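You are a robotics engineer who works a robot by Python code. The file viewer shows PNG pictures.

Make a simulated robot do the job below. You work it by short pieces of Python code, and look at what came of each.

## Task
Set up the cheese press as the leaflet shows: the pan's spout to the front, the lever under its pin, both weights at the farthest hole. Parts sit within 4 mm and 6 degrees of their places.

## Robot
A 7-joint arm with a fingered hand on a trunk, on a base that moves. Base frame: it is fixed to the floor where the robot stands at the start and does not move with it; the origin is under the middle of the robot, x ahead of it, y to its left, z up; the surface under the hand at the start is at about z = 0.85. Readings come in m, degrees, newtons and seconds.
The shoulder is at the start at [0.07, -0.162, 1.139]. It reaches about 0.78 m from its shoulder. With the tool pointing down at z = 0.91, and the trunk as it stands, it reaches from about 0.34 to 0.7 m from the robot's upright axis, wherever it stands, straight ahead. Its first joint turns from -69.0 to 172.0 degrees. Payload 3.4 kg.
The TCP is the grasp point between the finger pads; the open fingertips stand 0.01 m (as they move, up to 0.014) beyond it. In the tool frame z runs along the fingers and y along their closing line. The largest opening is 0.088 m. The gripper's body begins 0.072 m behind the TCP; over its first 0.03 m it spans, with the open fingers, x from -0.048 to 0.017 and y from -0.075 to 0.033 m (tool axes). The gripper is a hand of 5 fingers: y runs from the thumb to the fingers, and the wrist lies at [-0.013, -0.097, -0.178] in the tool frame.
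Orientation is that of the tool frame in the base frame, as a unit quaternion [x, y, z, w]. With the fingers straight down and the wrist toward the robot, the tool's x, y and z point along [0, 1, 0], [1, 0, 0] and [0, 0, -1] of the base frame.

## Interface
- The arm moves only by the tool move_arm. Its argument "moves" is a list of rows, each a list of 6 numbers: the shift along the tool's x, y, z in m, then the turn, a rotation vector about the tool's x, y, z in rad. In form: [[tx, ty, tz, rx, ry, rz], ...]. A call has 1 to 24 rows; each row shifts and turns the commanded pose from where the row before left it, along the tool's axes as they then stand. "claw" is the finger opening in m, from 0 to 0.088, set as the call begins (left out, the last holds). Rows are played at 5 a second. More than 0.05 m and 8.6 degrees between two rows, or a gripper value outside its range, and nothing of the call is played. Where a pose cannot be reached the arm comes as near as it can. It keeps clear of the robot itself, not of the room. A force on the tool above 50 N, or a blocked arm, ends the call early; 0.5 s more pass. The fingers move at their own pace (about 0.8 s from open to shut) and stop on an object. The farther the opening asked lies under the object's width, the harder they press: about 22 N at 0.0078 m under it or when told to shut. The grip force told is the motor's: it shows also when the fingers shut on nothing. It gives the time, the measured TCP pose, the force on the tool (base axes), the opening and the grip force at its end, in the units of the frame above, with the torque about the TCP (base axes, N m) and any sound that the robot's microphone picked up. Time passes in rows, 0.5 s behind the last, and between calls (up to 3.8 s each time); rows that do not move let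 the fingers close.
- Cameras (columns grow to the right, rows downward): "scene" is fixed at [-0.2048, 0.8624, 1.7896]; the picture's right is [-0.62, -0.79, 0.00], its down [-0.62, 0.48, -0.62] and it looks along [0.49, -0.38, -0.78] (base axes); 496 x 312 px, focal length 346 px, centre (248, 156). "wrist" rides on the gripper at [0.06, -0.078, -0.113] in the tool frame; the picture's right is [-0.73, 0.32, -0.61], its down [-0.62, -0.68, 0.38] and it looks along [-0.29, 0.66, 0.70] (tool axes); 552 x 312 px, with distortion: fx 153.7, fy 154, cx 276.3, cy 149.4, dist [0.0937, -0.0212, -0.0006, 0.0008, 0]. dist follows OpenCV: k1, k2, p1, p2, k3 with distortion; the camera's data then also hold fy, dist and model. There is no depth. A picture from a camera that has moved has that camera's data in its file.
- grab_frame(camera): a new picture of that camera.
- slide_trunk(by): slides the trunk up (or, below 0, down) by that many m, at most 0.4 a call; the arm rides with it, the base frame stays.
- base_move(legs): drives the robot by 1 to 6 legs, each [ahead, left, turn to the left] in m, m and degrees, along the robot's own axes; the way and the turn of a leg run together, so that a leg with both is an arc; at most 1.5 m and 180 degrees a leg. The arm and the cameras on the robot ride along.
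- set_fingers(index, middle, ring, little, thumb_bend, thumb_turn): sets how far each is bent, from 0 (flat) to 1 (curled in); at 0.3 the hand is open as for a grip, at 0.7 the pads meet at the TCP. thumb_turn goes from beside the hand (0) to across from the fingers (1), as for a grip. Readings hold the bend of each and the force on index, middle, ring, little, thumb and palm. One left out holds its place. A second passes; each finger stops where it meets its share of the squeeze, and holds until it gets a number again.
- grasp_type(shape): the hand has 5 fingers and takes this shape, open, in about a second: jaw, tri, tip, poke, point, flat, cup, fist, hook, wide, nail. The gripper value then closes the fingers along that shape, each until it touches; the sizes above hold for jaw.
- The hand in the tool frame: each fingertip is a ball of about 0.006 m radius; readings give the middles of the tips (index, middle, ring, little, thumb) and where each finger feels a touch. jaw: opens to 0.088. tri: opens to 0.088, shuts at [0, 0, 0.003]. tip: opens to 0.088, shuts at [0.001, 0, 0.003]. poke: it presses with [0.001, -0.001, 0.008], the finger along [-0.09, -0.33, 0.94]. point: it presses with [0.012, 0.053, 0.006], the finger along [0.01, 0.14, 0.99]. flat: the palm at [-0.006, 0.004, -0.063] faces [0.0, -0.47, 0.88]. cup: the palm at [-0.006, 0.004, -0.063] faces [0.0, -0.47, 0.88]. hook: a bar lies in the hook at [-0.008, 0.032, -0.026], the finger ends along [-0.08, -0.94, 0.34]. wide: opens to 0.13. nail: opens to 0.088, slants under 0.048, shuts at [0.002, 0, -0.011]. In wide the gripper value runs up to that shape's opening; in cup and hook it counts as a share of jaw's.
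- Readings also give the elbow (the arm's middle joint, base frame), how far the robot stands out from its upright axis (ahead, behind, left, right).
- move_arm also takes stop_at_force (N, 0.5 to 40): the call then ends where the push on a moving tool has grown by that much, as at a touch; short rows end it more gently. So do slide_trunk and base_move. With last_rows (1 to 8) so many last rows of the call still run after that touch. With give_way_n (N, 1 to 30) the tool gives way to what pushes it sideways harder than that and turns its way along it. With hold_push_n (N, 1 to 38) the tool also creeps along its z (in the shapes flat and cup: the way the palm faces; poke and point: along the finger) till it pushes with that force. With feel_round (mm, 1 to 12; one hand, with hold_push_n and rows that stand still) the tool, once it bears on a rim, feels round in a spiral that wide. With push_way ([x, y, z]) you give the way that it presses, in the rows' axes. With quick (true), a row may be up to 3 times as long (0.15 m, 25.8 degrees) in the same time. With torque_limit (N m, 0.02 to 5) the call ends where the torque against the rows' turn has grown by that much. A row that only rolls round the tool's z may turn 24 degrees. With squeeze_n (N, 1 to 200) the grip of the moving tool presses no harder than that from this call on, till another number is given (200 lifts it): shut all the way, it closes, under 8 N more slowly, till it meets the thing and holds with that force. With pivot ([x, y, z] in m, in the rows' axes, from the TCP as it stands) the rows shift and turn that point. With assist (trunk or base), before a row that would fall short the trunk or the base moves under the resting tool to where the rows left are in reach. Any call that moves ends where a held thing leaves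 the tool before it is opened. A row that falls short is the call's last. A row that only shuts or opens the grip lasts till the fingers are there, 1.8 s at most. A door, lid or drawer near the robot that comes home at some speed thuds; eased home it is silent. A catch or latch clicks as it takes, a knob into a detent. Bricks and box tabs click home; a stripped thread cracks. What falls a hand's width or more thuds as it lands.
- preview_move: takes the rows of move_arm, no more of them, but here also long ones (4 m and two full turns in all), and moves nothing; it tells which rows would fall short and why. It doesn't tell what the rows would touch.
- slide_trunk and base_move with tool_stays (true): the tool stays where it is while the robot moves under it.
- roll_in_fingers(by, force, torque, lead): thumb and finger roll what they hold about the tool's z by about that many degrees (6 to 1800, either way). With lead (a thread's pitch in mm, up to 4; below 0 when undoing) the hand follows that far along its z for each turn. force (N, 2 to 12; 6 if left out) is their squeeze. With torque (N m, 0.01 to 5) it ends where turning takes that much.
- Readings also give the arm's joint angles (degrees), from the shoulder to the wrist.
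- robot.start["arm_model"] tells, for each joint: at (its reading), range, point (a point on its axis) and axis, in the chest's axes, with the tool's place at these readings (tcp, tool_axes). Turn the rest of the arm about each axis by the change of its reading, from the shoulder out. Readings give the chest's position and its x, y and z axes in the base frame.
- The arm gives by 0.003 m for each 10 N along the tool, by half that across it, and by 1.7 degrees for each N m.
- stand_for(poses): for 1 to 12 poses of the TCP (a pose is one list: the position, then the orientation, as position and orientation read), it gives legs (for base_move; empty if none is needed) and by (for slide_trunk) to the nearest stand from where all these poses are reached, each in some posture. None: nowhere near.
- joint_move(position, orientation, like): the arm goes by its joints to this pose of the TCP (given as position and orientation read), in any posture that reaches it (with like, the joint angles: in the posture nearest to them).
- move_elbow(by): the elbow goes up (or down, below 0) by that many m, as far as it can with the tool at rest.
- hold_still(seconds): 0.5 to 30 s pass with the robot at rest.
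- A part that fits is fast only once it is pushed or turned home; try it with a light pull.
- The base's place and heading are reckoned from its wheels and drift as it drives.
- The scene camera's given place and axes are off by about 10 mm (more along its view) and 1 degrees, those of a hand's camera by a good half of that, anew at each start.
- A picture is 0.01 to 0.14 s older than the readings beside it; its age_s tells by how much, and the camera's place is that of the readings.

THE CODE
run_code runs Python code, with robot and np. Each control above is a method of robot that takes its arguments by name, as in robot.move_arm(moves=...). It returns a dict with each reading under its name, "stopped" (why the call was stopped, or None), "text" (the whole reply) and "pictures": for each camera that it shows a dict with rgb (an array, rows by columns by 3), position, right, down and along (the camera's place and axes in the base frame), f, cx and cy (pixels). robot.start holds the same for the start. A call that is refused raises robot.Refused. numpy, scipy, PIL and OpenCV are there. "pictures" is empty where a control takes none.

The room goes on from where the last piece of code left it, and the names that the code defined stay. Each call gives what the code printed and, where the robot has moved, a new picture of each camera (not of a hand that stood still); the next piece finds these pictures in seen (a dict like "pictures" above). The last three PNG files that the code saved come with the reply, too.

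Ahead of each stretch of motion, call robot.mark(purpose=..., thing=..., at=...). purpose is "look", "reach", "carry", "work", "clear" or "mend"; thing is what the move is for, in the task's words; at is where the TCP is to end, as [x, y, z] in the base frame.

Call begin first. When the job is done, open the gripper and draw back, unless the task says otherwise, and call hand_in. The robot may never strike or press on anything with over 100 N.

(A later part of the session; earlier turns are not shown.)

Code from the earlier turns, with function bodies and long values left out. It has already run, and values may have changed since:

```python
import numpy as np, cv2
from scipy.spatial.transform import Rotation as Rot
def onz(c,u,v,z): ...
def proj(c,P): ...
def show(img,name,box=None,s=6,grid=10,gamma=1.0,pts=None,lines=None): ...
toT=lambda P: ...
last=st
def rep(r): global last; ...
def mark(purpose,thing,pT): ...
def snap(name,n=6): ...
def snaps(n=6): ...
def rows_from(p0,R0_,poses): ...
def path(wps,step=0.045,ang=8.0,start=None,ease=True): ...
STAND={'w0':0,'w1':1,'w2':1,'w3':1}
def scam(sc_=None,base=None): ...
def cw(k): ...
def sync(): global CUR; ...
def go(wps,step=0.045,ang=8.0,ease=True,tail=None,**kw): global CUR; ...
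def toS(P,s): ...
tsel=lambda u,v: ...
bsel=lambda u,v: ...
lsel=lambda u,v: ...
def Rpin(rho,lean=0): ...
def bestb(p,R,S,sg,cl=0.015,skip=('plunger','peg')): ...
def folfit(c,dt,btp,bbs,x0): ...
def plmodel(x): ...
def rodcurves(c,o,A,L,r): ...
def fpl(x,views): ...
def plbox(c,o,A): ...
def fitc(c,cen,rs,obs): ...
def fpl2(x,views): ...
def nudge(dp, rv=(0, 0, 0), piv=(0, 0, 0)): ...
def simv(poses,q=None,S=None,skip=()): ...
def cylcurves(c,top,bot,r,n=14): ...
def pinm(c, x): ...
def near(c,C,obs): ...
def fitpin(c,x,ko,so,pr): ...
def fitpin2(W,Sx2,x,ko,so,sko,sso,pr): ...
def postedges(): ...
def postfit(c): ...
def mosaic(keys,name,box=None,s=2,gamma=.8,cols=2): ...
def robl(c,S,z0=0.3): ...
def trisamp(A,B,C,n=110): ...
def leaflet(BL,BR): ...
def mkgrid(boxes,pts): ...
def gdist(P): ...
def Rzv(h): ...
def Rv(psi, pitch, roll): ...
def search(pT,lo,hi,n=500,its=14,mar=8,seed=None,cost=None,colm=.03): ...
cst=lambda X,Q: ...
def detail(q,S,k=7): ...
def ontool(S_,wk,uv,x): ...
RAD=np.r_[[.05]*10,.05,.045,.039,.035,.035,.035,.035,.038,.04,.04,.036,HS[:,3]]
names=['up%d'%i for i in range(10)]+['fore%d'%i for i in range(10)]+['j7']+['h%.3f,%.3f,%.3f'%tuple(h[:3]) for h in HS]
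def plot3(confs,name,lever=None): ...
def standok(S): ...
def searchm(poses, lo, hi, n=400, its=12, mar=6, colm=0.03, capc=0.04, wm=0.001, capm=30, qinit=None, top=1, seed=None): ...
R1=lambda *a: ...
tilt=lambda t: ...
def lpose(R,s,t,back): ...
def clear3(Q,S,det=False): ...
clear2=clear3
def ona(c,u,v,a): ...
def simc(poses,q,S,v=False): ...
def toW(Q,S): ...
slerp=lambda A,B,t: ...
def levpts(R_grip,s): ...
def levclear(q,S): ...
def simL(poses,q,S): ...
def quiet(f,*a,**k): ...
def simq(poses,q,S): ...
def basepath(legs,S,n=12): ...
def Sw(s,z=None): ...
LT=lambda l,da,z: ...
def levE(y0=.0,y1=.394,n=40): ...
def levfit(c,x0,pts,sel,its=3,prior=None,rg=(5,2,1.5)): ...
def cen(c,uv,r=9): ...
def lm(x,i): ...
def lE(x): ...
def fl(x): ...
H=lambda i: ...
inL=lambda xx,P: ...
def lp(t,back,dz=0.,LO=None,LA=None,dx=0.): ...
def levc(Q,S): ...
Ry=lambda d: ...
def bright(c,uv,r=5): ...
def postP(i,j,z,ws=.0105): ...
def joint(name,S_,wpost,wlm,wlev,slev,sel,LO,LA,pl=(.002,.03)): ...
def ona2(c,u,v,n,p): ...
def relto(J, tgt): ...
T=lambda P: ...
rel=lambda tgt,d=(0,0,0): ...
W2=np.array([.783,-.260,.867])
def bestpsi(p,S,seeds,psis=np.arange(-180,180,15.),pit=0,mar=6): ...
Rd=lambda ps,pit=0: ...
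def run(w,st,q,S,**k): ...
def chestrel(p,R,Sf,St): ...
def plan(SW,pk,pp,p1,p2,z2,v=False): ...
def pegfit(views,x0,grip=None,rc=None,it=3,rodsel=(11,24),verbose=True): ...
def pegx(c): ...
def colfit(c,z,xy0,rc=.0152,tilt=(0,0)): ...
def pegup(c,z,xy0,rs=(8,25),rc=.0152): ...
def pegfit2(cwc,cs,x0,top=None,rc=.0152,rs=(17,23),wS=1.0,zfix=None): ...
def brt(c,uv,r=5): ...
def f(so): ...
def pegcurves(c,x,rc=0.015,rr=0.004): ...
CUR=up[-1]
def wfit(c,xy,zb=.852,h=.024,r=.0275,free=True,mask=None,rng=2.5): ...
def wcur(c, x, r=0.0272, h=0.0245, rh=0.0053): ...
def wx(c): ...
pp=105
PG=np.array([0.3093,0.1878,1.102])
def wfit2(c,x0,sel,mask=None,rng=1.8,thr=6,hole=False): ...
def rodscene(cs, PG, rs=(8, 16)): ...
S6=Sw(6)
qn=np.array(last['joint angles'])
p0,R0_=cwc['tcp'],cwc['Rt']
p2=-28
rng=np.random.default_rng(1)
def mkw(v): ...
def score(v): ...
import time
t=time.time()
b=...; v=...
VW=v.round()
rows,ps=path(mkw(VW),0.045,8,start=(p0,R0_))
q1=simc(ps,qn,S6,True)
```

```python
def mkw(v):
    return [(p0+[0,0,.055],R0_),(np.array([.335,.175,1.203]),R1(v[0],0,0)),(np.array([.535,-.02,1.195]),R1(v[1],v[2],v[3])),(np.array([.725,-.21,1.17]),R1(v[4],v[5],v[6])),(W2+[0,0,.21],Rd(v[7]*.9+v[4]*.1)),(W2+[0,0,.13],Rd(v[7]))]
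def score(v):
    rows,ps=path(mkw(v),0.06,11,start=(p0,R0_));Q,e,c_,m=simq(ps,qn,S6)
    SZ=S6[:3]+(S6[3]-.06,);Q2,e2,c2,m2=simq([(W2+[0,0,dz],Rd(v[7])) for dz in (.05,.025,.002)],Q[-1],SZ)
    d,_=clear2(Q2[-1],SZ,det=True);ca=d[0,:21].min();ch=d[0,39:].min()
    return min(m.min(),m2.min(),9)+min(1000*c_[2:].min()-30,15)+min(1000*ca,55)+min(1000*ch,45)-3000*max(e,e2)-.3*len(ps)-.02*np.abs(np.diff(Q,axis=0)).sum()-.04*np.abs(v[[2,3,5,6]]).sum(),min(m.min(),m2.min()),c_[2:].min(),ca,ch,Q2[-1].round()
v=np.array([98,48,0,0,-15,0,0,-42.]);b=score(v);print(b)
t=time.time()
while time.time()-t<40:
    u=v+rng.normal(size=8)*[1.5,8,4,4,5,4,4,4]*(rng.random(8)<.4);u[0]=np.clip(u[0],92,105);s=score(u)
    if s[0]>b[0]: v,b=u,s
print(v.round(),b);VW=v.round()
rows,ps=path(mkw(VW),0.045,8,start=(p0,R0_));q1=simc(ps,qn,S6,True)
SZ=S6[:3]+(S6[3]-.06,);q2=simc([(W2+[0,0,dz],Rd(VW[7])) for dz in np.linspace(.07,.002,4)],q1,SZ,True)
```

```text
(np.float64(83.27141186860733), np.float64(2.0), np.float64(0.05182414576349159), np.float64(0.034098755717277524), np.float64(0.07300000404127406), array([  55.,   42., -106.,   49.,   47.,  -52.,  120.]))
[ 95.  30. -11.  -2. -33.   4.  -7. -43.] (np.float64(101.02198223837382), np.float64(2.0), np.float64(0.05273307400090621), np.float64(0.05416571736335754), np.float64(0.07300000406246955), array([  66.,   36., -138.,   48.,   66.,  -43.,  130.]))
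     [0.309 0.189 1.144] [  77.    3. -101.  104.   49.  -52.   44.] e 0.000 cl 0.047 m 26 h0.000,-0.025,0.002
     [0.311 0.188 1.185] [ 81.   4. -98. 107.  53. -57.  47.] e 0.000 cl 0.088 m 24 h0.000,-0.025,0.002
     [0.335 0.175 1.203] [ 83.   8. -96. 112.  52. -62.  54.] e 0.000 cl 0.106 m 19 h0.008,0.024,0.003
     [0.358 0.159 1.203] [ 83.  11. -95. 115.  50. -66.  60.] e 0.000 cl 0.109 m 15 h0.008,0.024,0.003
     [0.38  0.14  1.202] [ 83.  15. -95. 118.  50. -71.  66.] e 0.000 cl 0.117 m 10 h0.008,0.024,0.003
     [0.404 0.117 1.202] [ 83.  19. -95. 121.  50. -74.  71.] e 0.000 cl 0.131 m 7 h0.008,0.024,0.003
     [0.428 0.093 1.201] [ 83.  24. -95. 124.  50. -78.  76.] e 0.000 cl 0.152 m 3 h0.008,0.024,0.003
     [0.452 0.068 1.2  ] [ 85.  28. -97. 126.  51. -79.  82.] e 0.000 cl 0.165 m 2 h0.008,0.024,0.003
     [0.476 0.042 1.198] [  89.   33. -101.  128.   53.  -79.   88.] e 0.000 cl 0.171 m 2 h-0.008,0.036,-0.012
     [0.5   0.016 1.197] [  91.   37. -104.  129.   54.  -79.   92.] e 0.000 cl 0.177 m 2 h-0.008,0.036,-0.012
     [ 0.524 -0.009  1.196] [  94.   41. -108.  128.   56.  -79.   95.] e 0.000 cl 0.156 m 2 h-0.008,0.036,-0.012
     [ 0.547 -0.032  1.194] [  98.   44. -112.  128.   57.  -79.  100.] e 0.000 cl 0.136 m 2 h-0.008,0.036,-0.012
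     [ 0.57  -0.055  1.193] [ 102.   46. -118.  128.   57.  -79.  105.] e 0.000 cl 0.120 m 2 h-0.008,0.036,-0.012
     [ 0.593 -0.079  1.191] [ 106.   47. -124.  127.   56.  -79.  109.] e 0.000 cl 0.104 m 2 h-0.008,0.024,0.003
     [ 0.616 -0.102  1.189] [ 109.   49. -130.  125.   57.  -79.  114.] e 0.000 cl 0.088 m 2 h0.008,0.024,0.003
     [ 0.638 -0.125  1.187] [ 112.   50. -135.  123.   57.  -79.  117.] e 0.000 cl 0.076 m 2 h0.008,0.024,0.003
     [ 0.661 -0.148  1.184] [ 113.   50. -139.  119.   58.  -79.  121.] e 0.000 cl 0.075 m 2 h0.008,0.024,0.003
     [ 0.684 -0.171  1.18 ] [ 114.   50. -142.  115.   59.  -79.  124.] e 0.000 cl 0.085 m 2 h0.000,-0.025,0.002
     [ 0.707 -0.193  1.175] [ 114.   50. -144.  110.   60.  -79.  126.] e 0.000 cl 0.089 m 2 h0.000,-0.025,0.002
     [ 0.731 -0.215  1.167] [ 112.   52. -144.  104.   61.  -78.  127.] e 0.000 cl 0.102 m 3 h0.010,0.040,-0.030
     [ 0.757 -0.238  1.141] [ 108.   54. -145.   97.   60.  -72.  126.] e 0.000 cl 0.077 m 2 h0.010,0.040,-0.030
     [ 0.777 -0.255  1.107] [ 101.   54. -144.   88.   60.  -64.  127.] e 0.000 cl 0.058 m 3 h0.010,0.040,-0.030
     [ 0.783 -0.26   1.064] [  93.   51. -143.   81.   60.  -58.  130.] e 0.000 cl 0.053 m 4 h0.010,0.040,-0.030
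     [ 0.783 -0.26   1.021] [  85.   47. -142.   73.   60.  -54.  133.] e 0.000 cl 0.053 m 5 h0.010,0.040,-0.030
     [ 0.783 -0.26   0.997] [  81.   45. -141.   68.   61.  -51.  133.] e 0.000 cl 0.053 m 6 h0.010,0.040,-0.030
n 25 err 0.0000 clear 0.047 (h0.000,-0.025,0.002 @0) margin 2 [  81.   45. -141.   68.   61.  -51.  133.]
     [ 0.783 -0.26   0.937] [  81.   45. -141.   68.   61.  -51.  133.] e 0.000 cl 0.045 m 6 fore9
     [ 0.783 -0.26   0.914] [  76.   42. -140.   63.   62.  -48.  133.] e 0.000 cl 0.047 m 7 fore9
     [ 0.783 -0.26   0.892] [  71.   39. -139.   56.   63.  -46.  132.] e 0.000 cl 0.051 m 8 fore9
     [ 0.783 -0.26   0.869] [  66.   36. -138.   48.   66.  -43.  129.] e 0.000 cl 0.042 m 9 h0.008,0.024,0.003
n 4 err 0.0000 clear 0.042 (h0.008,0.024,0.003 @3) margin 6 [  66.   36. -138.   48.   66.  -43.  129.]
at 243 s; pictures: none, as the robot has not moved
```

```python
for v in ([96,35,-5,0,-28,2,-4,-40],[96,38,0,0,-28,0,0,-40],[96,35,0,0,-32,0,0,-40],[96,32,0,0,-33,0,0,-42]):
    v=np.array(v,float);print(v,score(v))
VW=np.array([96,35,0,0,-32,0,0,-40.])
rows,ps=path(mkw(VW),0.045,8,start=(p0,R0_));q1=simc(ps,qn,S6,True)
print(robot.preview_move(moves=rows[:24])['text'],len(rows))
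SZ=S6[:3]+(S6[3]-.06,);q2=simc([(W2+[0,0,dz],Rd(VW[7])) for dz in np.linspace(.07,.002,4)],q1,SZ,True)
for pe in (60,75,90,105):
  for pm in (20,35,50):
    w=[(W2+[0,0,.12],Rd(-40)),(W2+[-.005,.005,.23],Rd(-33)),(np.array([.715,-.2,1.175]),Rd(-15)),(np.array([.535,-.02,1.195]),Rd(pm)),(np.array([.36,.15,1.205]),Rd(pe-8)),(np.array([.309,.188,1.2]),Rd(pe))]
    rows,ps=path(w,0.045,8,start=(W2,Rd(-40)));print(pe,pm,end=' ');simc(ps[2:],q2,SZ)
```

```text
[ 96.  35.  -5.   0. -28.   2.  -4. -40.] (np.float64(97.93181385022329), np.float64(2.0), np.float64(0.051793205192068204), np.float64(0.05056372672319412), np.float64(0.07300000399111085), array([  65.,   38., -134.,   50.,   60.,  -43.,  129.]))
[ 96.  38.   0.   0. -28.   0.   0. -40.] (np.float64(95.17156179255578), np.float64(2.0), np.float64(0.05179327279886492), np.float64(0.047434087991714474), np.float64(0.07300000399075059), array([  63.,   39., -129.,   50.,   58.,  -45.,  127.]))
[ 96.  35.   0.   0. -32.   0.   0. -40.] (np.float64(97.271052047916), np.float64(2.0), np.float64(0.051835738593605574), np.float64(0.04980707556009292), np.float64(0.07300000399099717), array([  65.,   38., -133.,   50.,   60.,  -44.,  128.]))
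[ 96.  32.   0.   0. -33.   0.   0. -42.] (np.float64(98.436130960905), np.float64(2.0), np.float64(0.052468537268951065), np.float64(0.050994660854339596), np.float64(0.0730000040420813), array([  65.,   38., -133.,   49.,   62.,  -44.,  128.]))
     [0.309 0.189 1.145] [  77.    3. -101.  104.   49.  -52.   44.] e 0.000 cl 0.048 m 26 h0.000,-0.025,0.002
     [0.312 0.187 1.187] [ 81.   4. -98. 108.  53. -57.  47.] e 0.000 cl 0.090 m 24 h0.000,-0.025,0.002
     [0.34  0.172 1.203] [ 83.   9. -96. 112.  51. -62.  54.] e 0.000 cl 0.106 m 19 h0.008,0.024,0.003
     [0.365 0.153 1.203] [ 82.  13. -96. 117.  48. -66.  62.] e 0.000 cl 0.111 m 15 h0.008,0.024,0.003
     [0.391 0.13  1.202] [ 82.  18. -96. 121.  45. -71.  68.] e 0.000 cl 0.123 m 10 h0.008,0.024,0.003
     [0.417 0.104 1.201] [ 81.  23. -95. 126.  43. -75.  74.] e 0.000 cl 0.143 m 6 h0.008,0.024,0.003
     [0.444 0.076 1.2  ] [ 81.  29. -95. 130.  41. -79.  79.] e 0.000 cl 0.165 m 2 h0.008,0.024,0.003
     [0.471 0.048 1.199] [  85.   34. -100.  133.   40.  -79.   87.] e 0.000 cl 0.173 m 2 h0.008,0.024,0.003
     [0.497 0.019 1.197] [  88.   39. -105.  135.   40.  -79.   93.] e 0.000 cl 0.180 m 2 h0.000,-0.025,0.002
     [ 0.523 -0.008  1.196] [  92.   44. -110.  136.   40.  -79.   99.] e 0.000 cl 0.163 m 2 h0.000,-0.025,0.002
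     [ 0.547 -0.032  1.194] [  96.   47. -115.  136.   40.  -79.  104.] e 0.000 cl 0.141 m 2 h-0.008,0.024,0.003
     [ 0.57  -0.055  1.193] [  99.   50. -119.  135.   41.  -79.  109.] e 0.000 cl 0.123 m 2 h-0.008,0.024,0.003
     [ 0.592 -0.078  1.191] [ 103.   52. -124.  133.   42.  -79.  113.] e 0.000 cl 0.106 m 2 h-0.008,0.024,0.003
     [ 0.614 -0.1    1.189] [ 105.   54. -127.  131.   44.  -79.  116.] e 0.000 cl 0.091 m 2 h-0.008,0.024,0.003
     [ 0.636 -0.123  1.187] [ 108.   56. -130.  128.   46.  -79.  119.] e 0.000 cl 0.080 m 2 h0.008,0.024,0.003
     [ 0.658 -0.145  1.184] [ 109.   58. -133.  125.   48.  -79.  121.] e 0.000 cl 0.076 m 2 h0.008,0.024,0.003
     [ 0.68  -0.167  1.18 ] [ 110.   59. -134.  120.   50.  -79.  123.] e 0.000 cl 0.085 m 2 h0.000,-0.025,0.002
     [ 0.703 -0.189  1.176] [ 109.   60. -134.  115.   53.  -79.  124.] e 0.000 cl 0.088 m 2 h0.000,-0.025,0.002
     [ 0.727 -0.212  1.169] [ 108.   61. -134.  108.   55.  -78.  125.] e 0.000 cl 0.102 m 3 h0.000,-0.025,0.002
     [ 0.755 -0.236  1.144] [ 104.   61. -135.  100.   55.  -73.  123.] e 0.000 cl 0.079 m 8 h0.010,0.040,-0.030
     [ 0.775 -0.254  1.109] [  98.   59. -136.   91.   55.  -66.  123.] e 0.000 cl 0.059 m 11 h0.010,0.040,-0.030
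     [ 0.783 -0.26   1.066] [  90.   55. -136.   82.   55.  -61.  126.] e 0.000 cl 0.052 m 11 h0.010,0.040,-0.030
     [ 0.783 -0.26   1.022] [  83.   50. -135.   75.   55.  -55.  129.] e 0.000 cl 0.052 m 12 h0.010,0.040,-0.030
     [ 0.783 -0.26   0.997] [  78.   48. -135.   69.   55.  -53.  130.] e 0.000 cl 0.052 m 12 h0.010,0.040,-0.030
n 24 err 0.0000 clear 0.048 (h0.000,-0.025,0.002 @0) margin 2 [  78.   48. -135.   69.   55.  -53.  130.]
every row is in reach
fingertips at the last pose, as now bent (base frame): [[0.832, -0.14, 0.994], [0.825, -0.152, 0.994], [0.789, -0.148, 1.052], [0.783, -0.156, 1.056], [0.777, -0.115, 0.995]] 24
     [ 0.783 -0.26   0.937] [  78.   48. -135.   69.   55.  -53.  130.] e 0.000 cl 0.049 m 12 fore9
     [ 0.783 -0.26   0.914] [  74.   45. -134.   64.   56.  -50.  131.] e 0.000 cl 0.051 m 13 fore9
     [ 0.783 -0.26   0.892] [  69.   42. -134.   58.   57.  -47.  130.] e 0.000 cl 0.052 m 13 h0.010,0.040,-0.030
     [ 0.783 -0.26   0.869] [  65.   38. -133.   50.   60.  -44.  128.] e 0.000 cl 0.042 m 14 h0.008,0.024,0.003
n 4 err 0.0000 clear 0.042 (h0.008,0.024,0.003 @3) margin 12 [  65.   38. -133.   50.   60.  -44.  128.]
60 20 n 20 err 0.0000 clear 0.052 (h0.010,0.040,-0.030 @1) margin 2 [ 112.  -10. -107.  110.   64.  -69.  106.]
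60 35 n 20 err 0.0000 clear 0.052 (h0.010,0.040,-0.030 @1) margin 4 [ 112.  -10. -107.  110.   64.  -69.  106.]
60 50 n 22 err 0.0000 clear 0.052 (h0.010,0.040,-0.030 @1) margin 4 [ 112.  -10. -107.  110.   64.  -69.  106.]
75 20 n 20 err 0.0000 clear 0.052 (h0.010,0.040,-0.030 @1) margin 2 [ 112.   -6. -109.  112.   62.  -58.   93.]
75 35 n 20 err 0.0000 clear 0.052 (h0.010,0.040,-0.030 @1) margin 4 [ 112.   -6. -109.  112.   62.  -58.   93.]
75 50 n 22 err 0.0000 clear 0.052 (h0.010,0.040,-0.030 @1) margin 4 [ 112.   -6. -109.  112.   62.  -58.   93.]
90 20 n 22 err 0.0000 clear 0.052 (h0.010,0.040,-0.030 @1) margin 2 [ 113.   -3. -111.  112.   63.  -46.   78.]
90 35 n 21 err 0.0000 clear 0.052 (h0.010,0.040,-0.030 @1) margin 4 [ 113.   -3. -111.  112.   63.  -46.   78.]
90 50 n 22 err 0.0000 clear 0.052 (h0.010,0.040,-0.030 @1) margin 4 [ 113.   -3. -111.  112.   63.  -46.   78.]
105 20 n 24 err 0.0000 clear 0.052 (h0.010,0.040,-0.030 @1) margin 2 [ 116.   -2. -116.  109.   72.  -31.   58.]
105 35 n 23 err 0.0000 clear 0.052 (h0.010,0.040,-0.030 @1) margin 4 [ 115.   -2. -115.  109.   72.  -32.   58.]
105 50 n 23 err 0.0000 clear 0.052 (h0.010,0.040,-0.030 @1) margin 4 [ 115.   -2. -115.  109.   72.  -31.   58.]
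at 243 s; pictures: scene, wrist
```

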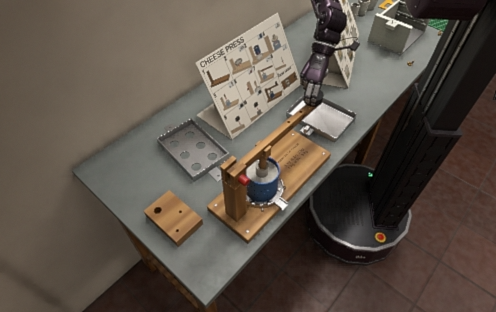

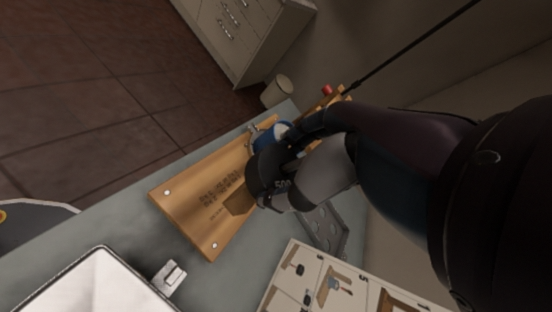

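```python
mark('clear','first weight',toS(p0+[0,0,.06],6))
sync();pc,Rc=CUR
up=[(pc+[0,0,dz],Rc) for dz in (0,0,0.005,0.028,0.056)]
r=rep(robot.move_arm(moves=rows_from(pc,Rc,up),claw=0.076));CUR=up[-1]
c=snap('w93',8);STAND['w93']=6;cwc=cw('w93');S93=snaps(8);cs=scam(base=S93)
xw=np.r_[PG[:2],1.1265,0,0]
C,_=wcur(cwc,xw);col,rod,stub,ax=pegcurves(cwc,np.r_[PG,0,0],.0152)
show(cwc['f32']*1.3,'a.png',box=(205,140,315,230),s=10,gamma=.6,lines=[proj(cwc,l) for l in C+rod])
C,_=wcur(cs,xw);col,rod,stub,ax=pegcurves(cs,np.r_[PG,0,0],.0152)
show(cs['f32'],'b.png',box=(280,65,340,125),s=15,gamma=.7,lines=[proj(cs,l) for l in C[:4]])
```

```text
t 245.2 stop None p [0.2943 0.179  1.1759] psi 104.8 z [ 0.004  0.006 -1.   ] F [-0.1 -0.1 -1. ] T [-0.   -0.01 -0.04] w 0.0755 gf 0.1
   q [79.9, 3.8, -98.5, 106.2, 52.3, -55.1, 44.1] S [ 0.116 -0.196 35.899  1.444] ff [0.0, 0.0, 0.1, 0.0, 0.0, 0.0]
    ["joints allow a turn about the tool's z of: [70.0, -100.0]"]
at 245 s; pictures: scene, wrist, a.png, b.png
```

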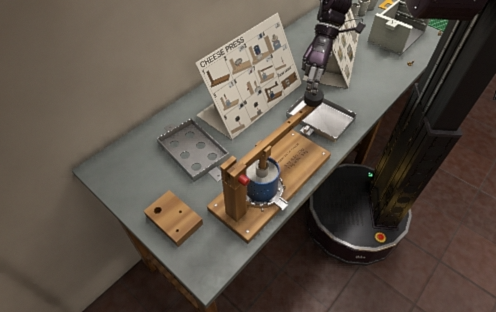

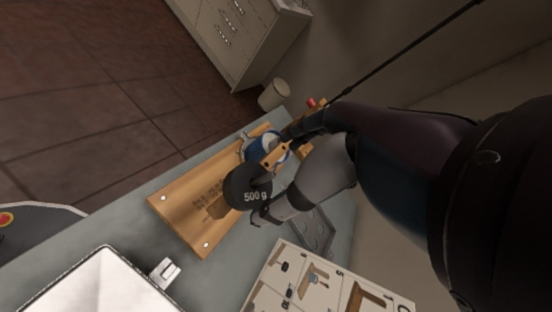

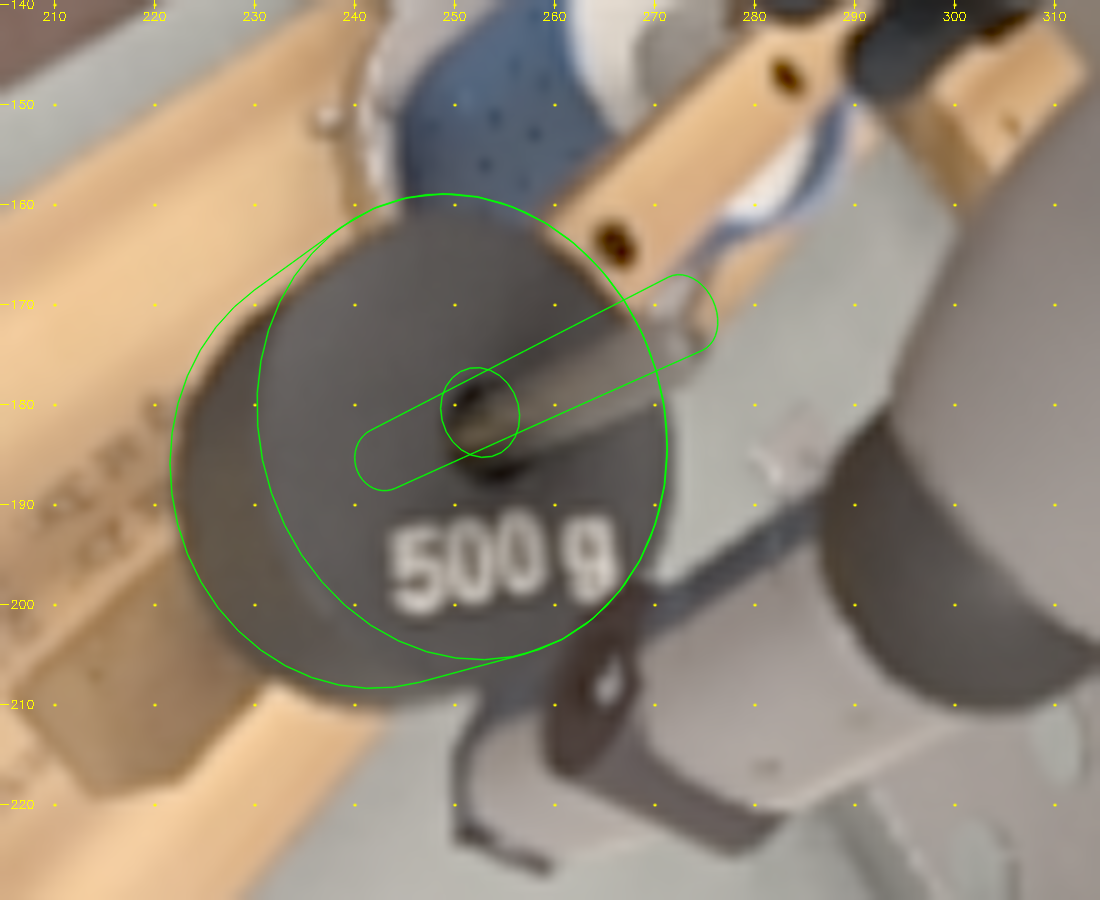

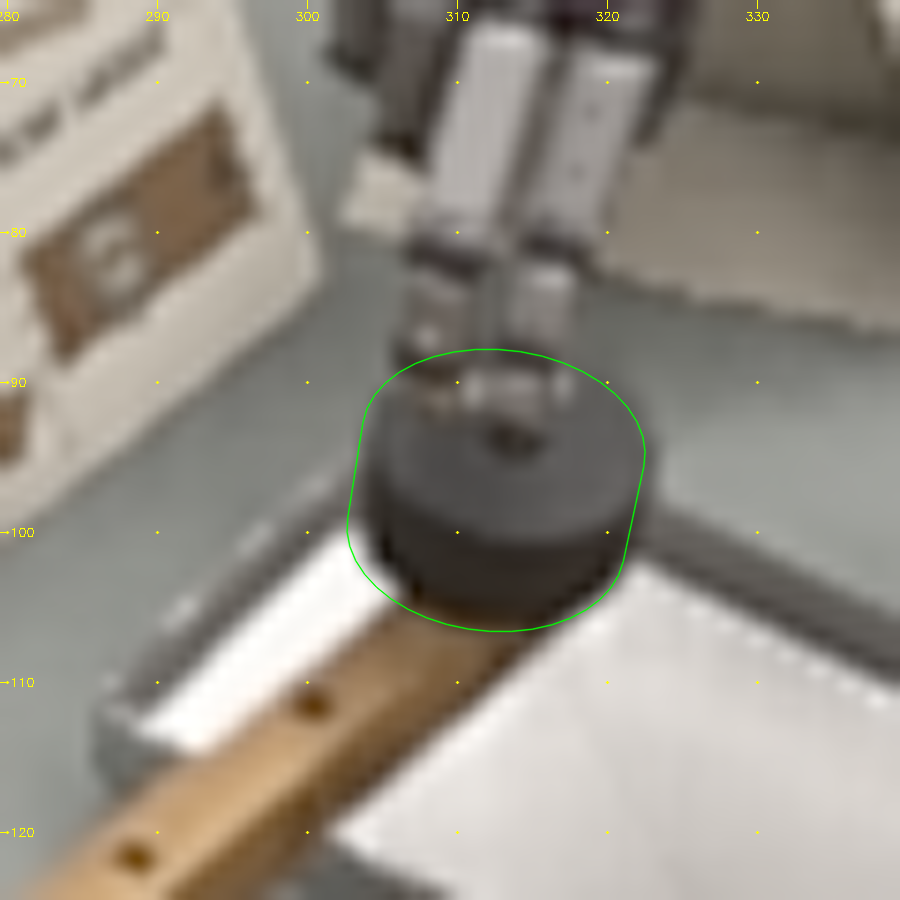

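```python
p0,R0_=cwc['tcp'],cwc['Rt'];qn=np.array(last['joint angles'])
w=[(np.array([.335,.175,1.205]),Rd(96)),(np.array([.535,-.02,1.197]),Rd(35)),(np.array([.725,-.21,1.172]),Rd(-32)),(W2+[-.005,.004,.225],Rd(-39.2))]
rows,ps=path(w,0.045,8,start=(p0,R0_));q1=simc(ps,qn,S6)
mark('reach','second weight',toS(W2,6))
r=go([(toS(p,6),R) for p,R in w],step=0.045,ang=8)
print(r['elbow'],toT(np.array(r['elbow'])))
c=snap('w94',8);STAND['w94']=6;cwc=cw('w94');S94=snaps(8);cs=scam(base=S94)
C,_=wcur(cwc,np.r_[W2[:2],.8765,0,0])
show(cwc['f32']*1.3,'a.png',s=2,grid=0,gamma=.7,lines=[proj(cwc,l) for l in C])
show(cs['f32'],'b.png',box=(230,0,420,130),s=6,gamma=.8)
```

```text
n 21 err 0.0000 clear 0.057 (h0.010,0.040,-0.030 @20) margin 2 [  95.   57. -136.   87.   55.  -64.  125.]
t 250.4 stop None p [ 0.762  -0.2638  1.0916] psi -39.1 z [ 0.002  0.001 -1.   ] F [ 0.1  0.4 -1.8] T [ 0.01 -0.01  0.  ] w 0.0755 gf 0.0
   q [89.9, 58.1, -128.1, 86.9, 52.6, -67.4, 123.9] S [ 0.117 -0.199 35.899  1.448] ff [0.0, 0.0, 0.0, 0.0, 0.0, 0.0]
    ["joints allow a turn about the tool's z of: [60.0, -70.0]"]
   err mm [ 0.5  2.8 -0.4] deg 0.2
[0.6197, -0.2812, 1.4318] [ 0.5614555  -0.38453772  1.4318    ]
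at 250 s; pictures: scene, wrist, a.png, b.png
```

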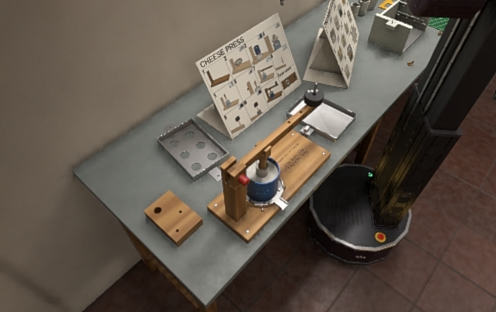

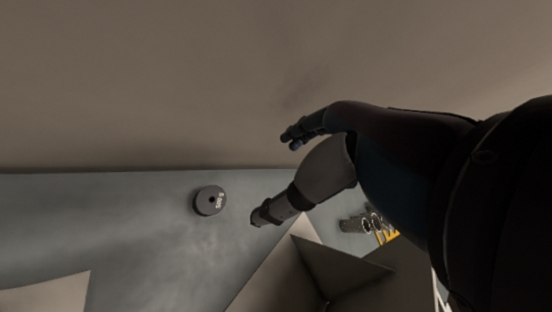

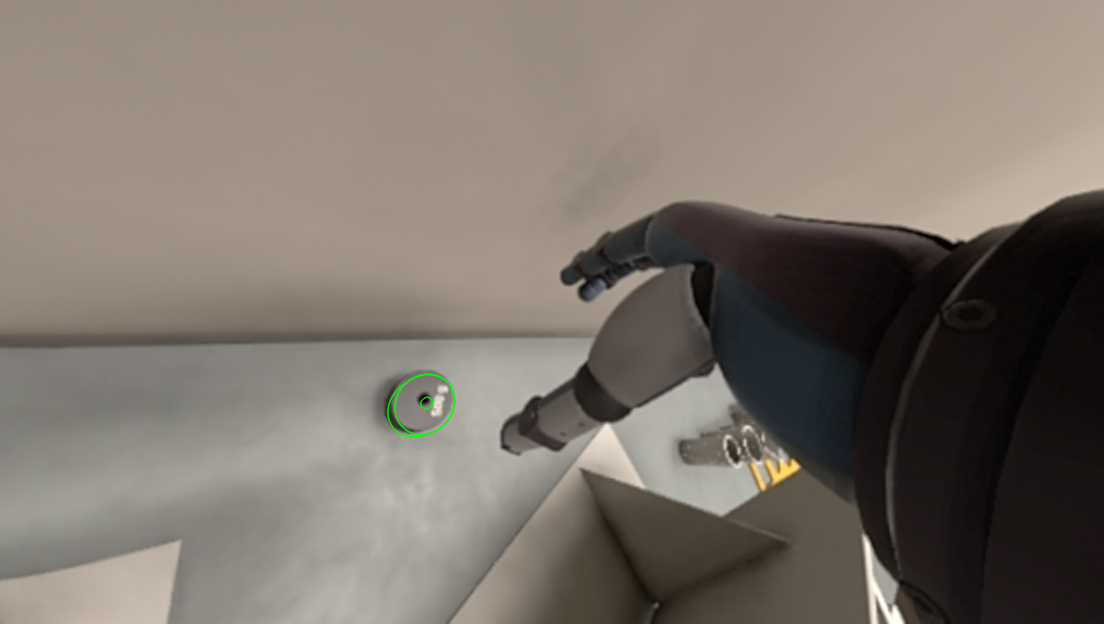

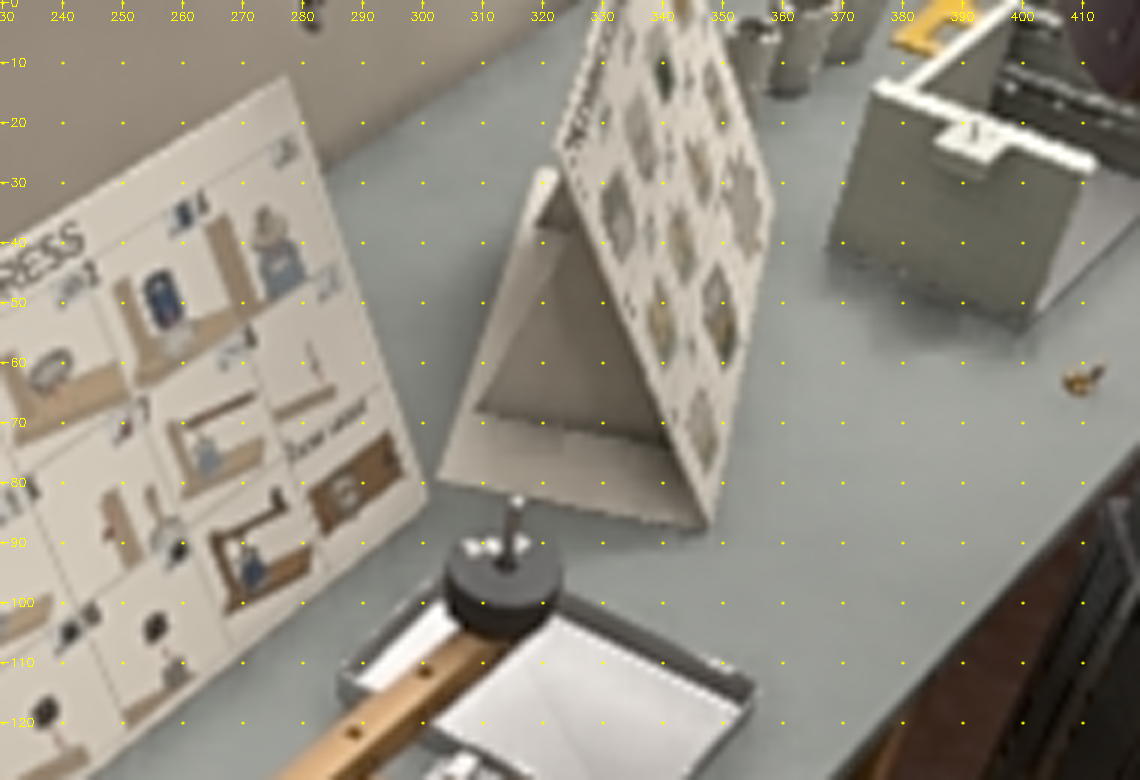

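```python
y,C,ob=wfit(cwc,(.786,-.259),h=.0245,r=.0272,free=False)
print('edge',[onz(cwc,u,v,.852).round(3) for u,v in ((50,173),(200,170),(280,168.7))])
print('leaflet2 corner',onz(cs,322,24.5,1.115).round(3),'edge',onz(cs,329,0,1.115).round(3),'leaf1 corner',onz(cs,277.5,12,1.115).round(3))
S6=Sw(6);qn=np.array(last['joint angles']);p0,R0_=cwc['tcp'],cwc['Rt'];W2=np.r_[y[:2],.867]
for dT in (.04,.06,.08):
    SZ=S6[:3]+(S6[3]-dT,);print(dT)
    q2=simc([(W2+[0,0,dz],Rd(-40)) for dz in np.linspace(p0[2]-dT-.867,.002,6)],qn,SZ,True)
    d,Pw=clear2(q2,SZ,det=True);i=d[0,:21].argmin();print(names[i],d[0,i].round(3),Pw[0,i].round(3))
    A,B=np.array([.51,-.163,1.115]),np.array([.676,-.54,1.115]);t=np.clip((Pw[0,:21]-A)@(B-A)/((B-A)@(B-A)),0,1);print((np.linalg.norm(Pw[0,:21]-A-t[:,None]*(B-A),axis=1)-RAD[:21]).round(3)[9:])
show(cwc['f32']*1.3,'a.png',box=(185,175,240,225),s=16,gamma=.7,lines=[proj(cwc,l) for l in C])
```

```text
Traceback (most recent call last):
  File "code186", line 12, in wfit
    o=least_squares(f,np.r_[y,.0052],x_scale=.001,loss='soft_l1',f_scale=.4);y=o.x[:4] if free else np.r_[o.x[:2],r,h]
  File "code186", line 11, in f
    return np.r_[near(c,cur(yy),ob),dcurve(c,circ(np.r_[yy[:2],zb+yy[3]],z[4]),oh)]
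                 ~~~~^^^^^^^^^^^^^^
  File "code94", line 12, in near
    d=np.array([dcurve(c,l,obs) for l in C]);return d[np.abs(d).argmin(0),np.arange(len(obs))]
                ~~~~~~^^^^^^^^^
  File "code16", line 12, in dcurve
    t=np.clip(((uv-a)*d).sum(-1)/((d*d).sum(-1)+1e-12),0,1);e=uv-a-t[...,None]*d;n=np.linalg.norm(e,axis=-1);i=n.argmin(1);k=np.arange(len(i))
                ~~^~
ValueError: operands could not be broadcast together with shapes (0,1) (13,2)
at 250 s; pictures: none, as the robot has not moved
```

```python
xw,e,ob=wfit2(cwc,np.r_[.786,-.259,.8765,0,0],(0,1,2,3),rng=2.5,thr=10);print(xw,e,onz(cwc,*cen(cwc,(212.5,200.3),3)[0],.8765))
print('edge',[onz(cwc,u,v,.852).round(3) for u,v in ((50,173),(200,170),(280,168.7))])
print('leaflet2 corner',onz(cs,322,24.5,1.115).round(3),'edge',onz(cs,329,0,1.115).round(3),'leaf1 corner',onz(cs,277.5,12,1.115).round(3))
S6=Sw(6);qn=np.array(last['joint angles']);p0,R0_=cwc['tcp'],cwc['Rt'];W2=np.r_[xw[:2],.867]
for dT in (.04,.06,.08):
    SZ=S6[:3]+(S6[3]-dT,);print(dT)
    q2=simc([(W2+[0,0,dz],Rd(-40)) for dz in np.linspace(p0[2]-dT-.867,.002,6)],qn,SZ,True)
    d,Pw=clear2(q2,SZ,det=True);i=d[0,:21].argmin();print(names[i],d[0,i].round(3),Pw[0,i].round(3))
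    A,B=np.array([.51,-.163,1.115]),np.array([.676,-.54,1.115]);t=np.clip((Pw[0,:21]-A)@(B-A)/((B-A)@(B-A)),0,1);print((np.linalg.norm(Pw[0,:21]-A-t[:,None]*(B-A),axis=1)-RAD[:21]).round(3)[9:])
C,_=wcur(cwc,xw)
show(cwc['f32']*1.3,'a.png',box=(185,175,240,225),s=16,gamma=.7,lines=[proj(cwc,l) for l in C])
```

```text
[ 0.78629556 -0.25857222  0.8765      0.          0.        ] 0.7926654711239451 [ 0.7864963  -0.25781539  0.8765    ]
edge [array([ 0.856, -0.069,  0.852]), array([ 0.853, -0.246,  0.852]), array([ 0.849, -0.471,  0.852])]
leaflet2 corner [ 0.507 -0.159  1.115] edge [ 0.586 -0.327  1.115] leaf1 corner [ 0.683 -0.121  1.115]
0.04
     [ 0.786 -0.259  1.05 ] [  89.   58. -128.   84.   54.  -66.  123.] e 0.000 cl 0.049 m 15 h0.010,0.040,-0.030
     [ 0.786 -0.259  1.014] [  84.   54. -128.   79.   53.  -62.  125.] e 0.000 cl 0.049 m 19 h0.010,0.040,-0.030
     [ 0.786 -0.259  0.978] [  78.   50. -128.   72.   53.  -57.  127.] e 0.000 cl 0.049 m 19 h0.010,0.040,-0.030
     [ 0.786 -0.259  0.942] [  71.   46. -128.   64.   54.  -52.  128.] e 0.000 cl 0.048 m 19 fore9
     [ 0.786 -0.259  0.905] [  65.   41. -127.   53.   56.  -47.  126.] e 0.000 cl 0.049 m 20 h0.010,0.040,-0.030
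     [ 0.786 -0.259  0.869] [  57.   34. -125.   37.   62.  -41.  120.] e 0.000 cl 0.042 m 22 h0.008,0.024,0.003
n 6 err 0.0000 clear 0.042 (h0.008,0.024,0.003 @5) margin 15 [  57.   34. -125.   37.   62.  -41.  120.]
fore4 0.043 [ 0.618 -0.244  1.158]
[0.082 0.082 0.065 0.053 0.045 0.044 0.052 0.069 0.087 0.109 0.134 0.172]
0.06
     [ 0.786 -0.259  1.03 ] [  89.   58. -128.   84.   54.  -66.  123.] e 0.000 cl 0.049 m 15 h0.010,0.040,-0.030
     [ 0.786 -0.259  0.998] [  84.   55. -128.   79.   53.  -62.  125.] e 0.000 cl 0.049 m 19 h0.010,0.040,-0.030
     [ 0.786 -0.259  0.966] [  79.   51. -128.   73.   53.  -58.  127.] e 0.000 cl 0.049 m 19 h0.010,0.040,-0.030
     [ 0.786 -0.259  0.934] [  74.   48. -128.   66.   53.  -54.  128.] e 0.000 cl 0.048 m 19 fore9
     [ 0.786 -0.259  0.901] [  68.   43. -127.   58.   55.  -50.  127.] e 0.000 cl 0.049 m 20 h0.010,0.040,-0.030
     [ 0.786 -0.259  0.869] [  61.   38. -126.   47.   58.  -45.  125.] e 0.000 cl 0.042 m 21 h0.008,0.024,0.003
n 6 err 0.0000 clear 0.042 (h0.008,0.024,0.003 @5) margin 15 [  61.   38. -126.   47.   58.  -45.  125.]
fore4 0.047 [ 0.625 -0.253  1.16 ]
[0.086 0.086 0.069 0.057 0.05  0.047 0.055 0.07  0.088 0.109 0.134 0.172]
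0.08
     [ 0.786 -0.259  1.01 ] [  89.   58. -128.   84.   54.  -66.  123.] e 0.000 cl 0.049 m 15 h0.010,0.040,-0.030
     [ 0.786 -0.259  0.982] [  85.   55. -128.   80.   53.  -63.  125.] e 0.000 cl 0.049 m 18 h0.010,0.040,-0.030
     [ 0.786 -0.259  0.954] [  80.   52. -128.   75.   53.  -59.  126.] e 0.000 cl 0.049 m 19 h0.010,0.040,-0.030
     [ 0.786 -0.259  0.926] [  76.   49. -128.   69.   53.  -55.  127.] e 0.000 cl 0.048 m 19 fore9
     [ 0.786 -0.259  0.897] [  71.   45. -128.   62.   54.  -52.  128.] e 0.000 cl 0.049 m 19 h0.010,0.040,-0.030
     [ 0.786 -0.259  0.869] [  65.   41. -127.   54.   56.  -48.  127.] e 0.000 cl 0.042 m 20 h0.008,0.024,0.003
n 6 err 0.0000 clear 0.042 (h0.008,0.024,0.003 @5) margin 15 [  65.   41. -127.   54.   56.  -48.  127.]
fore4 0.048 [ 0.629 -0.26   1.16 ]
[0.086 0.086 0.069 0.058 0.051 0.049 0.056 0.071 0.088 0.109 0.134 0.172]
at 250 s; pictures: a.png
```

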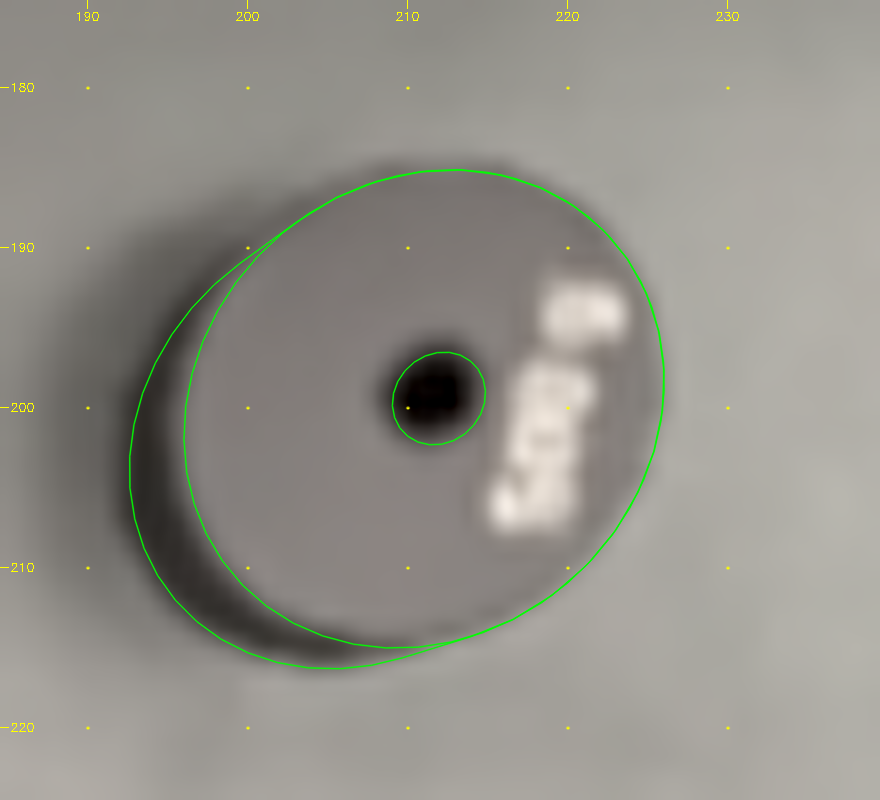

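```python
W2=np.array([.7865,-.2582,.867])
r=rep(robot.slide_trunk(by=-0.06));sync()
c=snap('w95',4);STAND['w95']=6;cwc=cw('w95');print(cwc['tcp'],CUR[0])
tg=np.r_[W2[:2],.905];rv=np.degrees(Rot.from_matrix(Rd(-40)@cwc['Rt'].T).as_rotvec())
r=go([nudge(tg-cwc['tcp'],rv)],step=0.035,ang=3)
c=snap('w96',8);STAND['w96']=6;cwc=cw('w96');print(cwc['tcp'],toT(np.array(r['elbow'])))
xw,e,ob=wfit2(cwc,np.r_[W2[:2],.8765,0,0],(0,1,2,3),rng=3,thr=8,mask=lambda u,v:not(u>250 and v>192),hole=True);print(xw,e,cwc['Rt'].T@(xw[:3]-cwc['tcp']))
C,_=wcur(cwc,xw)
show(cwc['f32']*1.5,'a.png',box=(215,130,315,230),s=10,gamma=.7,lines=[proj(cwc,l) for l in C],pts=ob)
print(clear2(np.array(r['joint angles']),Sw(6)))
```

```text
t 251.8 stop None p [ 0.7608 -0.2627  1.0314] psi -39.1 z [ 0.001 -0.004 -1.   ] F [ 0.3 -0.1 -0.3] T [0.01 0.01 0.01] w 0.0755 gf 0.1
   q [91.2, 58.7, -128.2, 88.0, 53.0, -68.3, 123.4] S [ 0.117 -0.198 35.899  1.38 ] ff [0.0, 0.1, 0.0, 0.0, 0.1, 0.0]
[ 0.78009495 -0.25163127  1.03175072] [ 0.76360302 -0.26225569  1.03175072]
t 253.1 stop None p [ 0.7687 -0.2728  0.9051] psi -39.9 z [ 0.003 -0.001 -1.   ] F [-0.6  0.  -0.4] T [-0.01  0.03  0.  ] w 0.0755 gf 0.1
   q [67.8, 46.8, -122.3, 62.5, 50.6, -53.4, 126.8] S [ 0.117 -0.198 35.895  1.381] ff [0.1, 0.0, 0.1, 0.0, 0.1, 0.0]
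    ["joints allow a turn about the tool's z of: [40.0, -110.0]"]
   err mm [-1.3 -4.   0.1] deg 0.3
[ 0.78508587 -0.26094931  0.90442866] [ 0.55437551 -0.33485347  1.2837    ]
[ 0.78555941 -0.25720054  0.8765      0.          0.        ] 0.3799393992765997 [ 0.0031798  -0.00197605  0.02793335]
[0.04979693]
at 253 s; pictures: scene, wrist, a.png
```

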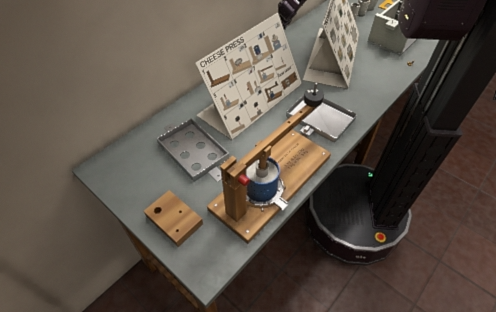

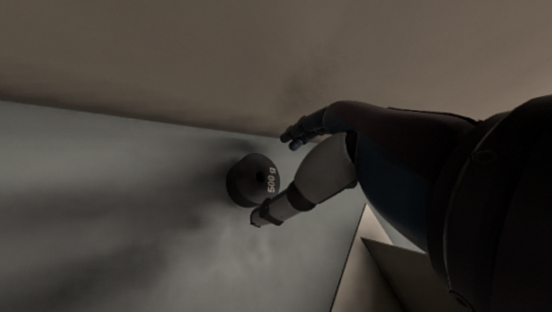

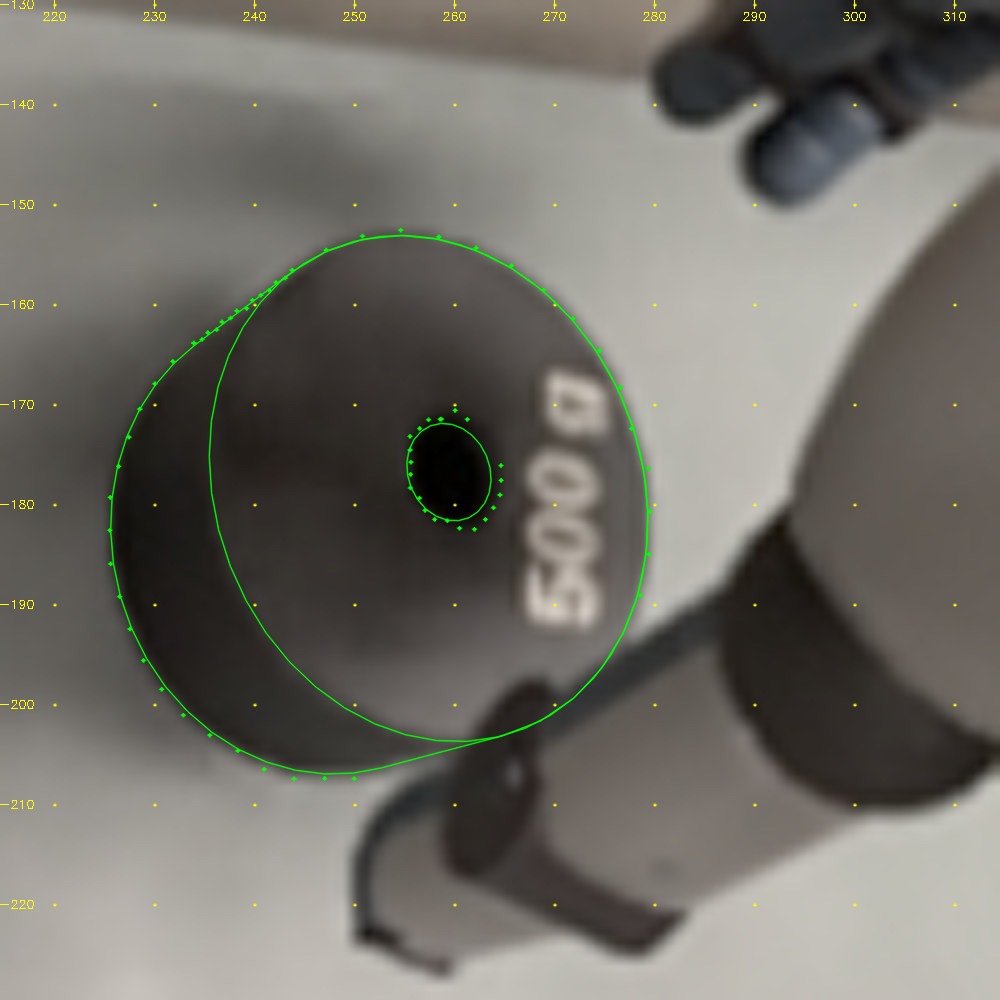

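```python
tg=np.r_[xw[:2],.869]-cwc['Rt']@np.array([-.0006,-.0008,0])
r=go([nudge(tg-cwc['tcp'])],step=0.014,ang=3)
c=snap('w97',8);STAND['w97']=6;cwc=cw('w97');print(cwc['tcp'])
xw2,e,ob=wfit2(cwc,xw,(0,1,2,3),rng=2.5,thr=4,mask=lambda u,v:(u<280 and v<192),hole=True);print(xw2,e,cwc['Rt'].T@(xw2[:3]-cwc['tcp']))
C,_=wcur(cwc,xw2);tp=cwc['tcp']+np.array(last['fingertips'])[[0,1,4]]@cwc['Rt'].T
show(cwc['f32']*2.5,'a.png',box=(230,120,330,235),s=9,gamma=.7,lines=[proj(cwc,l) for l in C],pts=ob+list(proj(cwc,tp)))
print(clear2(np.array(r['joint angles']),Sw(6)))
```

```text
t 254.4 stop None p [ 0.769  -0.2671  0.8685] psi -40.2 z [ 0.003 -0.003 -1.   ] F [ 0.6  0.2 -0.4] T [ 0.01 -0.    0.02] w 0.0755 gf 0.1
   q [61.0, 39.7, -122.0, 48.9, 53.9, -47.4, 124.8] S [ 0.117 -0.2   35.899  1.384] ff [0.1, 0.0, 0.0, 0.0, 0.0, 0.0]
    ["joints allow a turn about the tool's z of: [20.0, -90.0]"]
   err mm [-2.5 -2.  -1.1] deg 0.3
[ 0.78582088 -0.25672327  0.86762271]
[ 0.78489873 -0.25686856  0.8765      0.          0.        ] 0.4754686701064412 [-0.00069047 -0.00063749 -0.00887663]
[0.04383202]
at 254 s; pictures: scene, wrist, a.png
```

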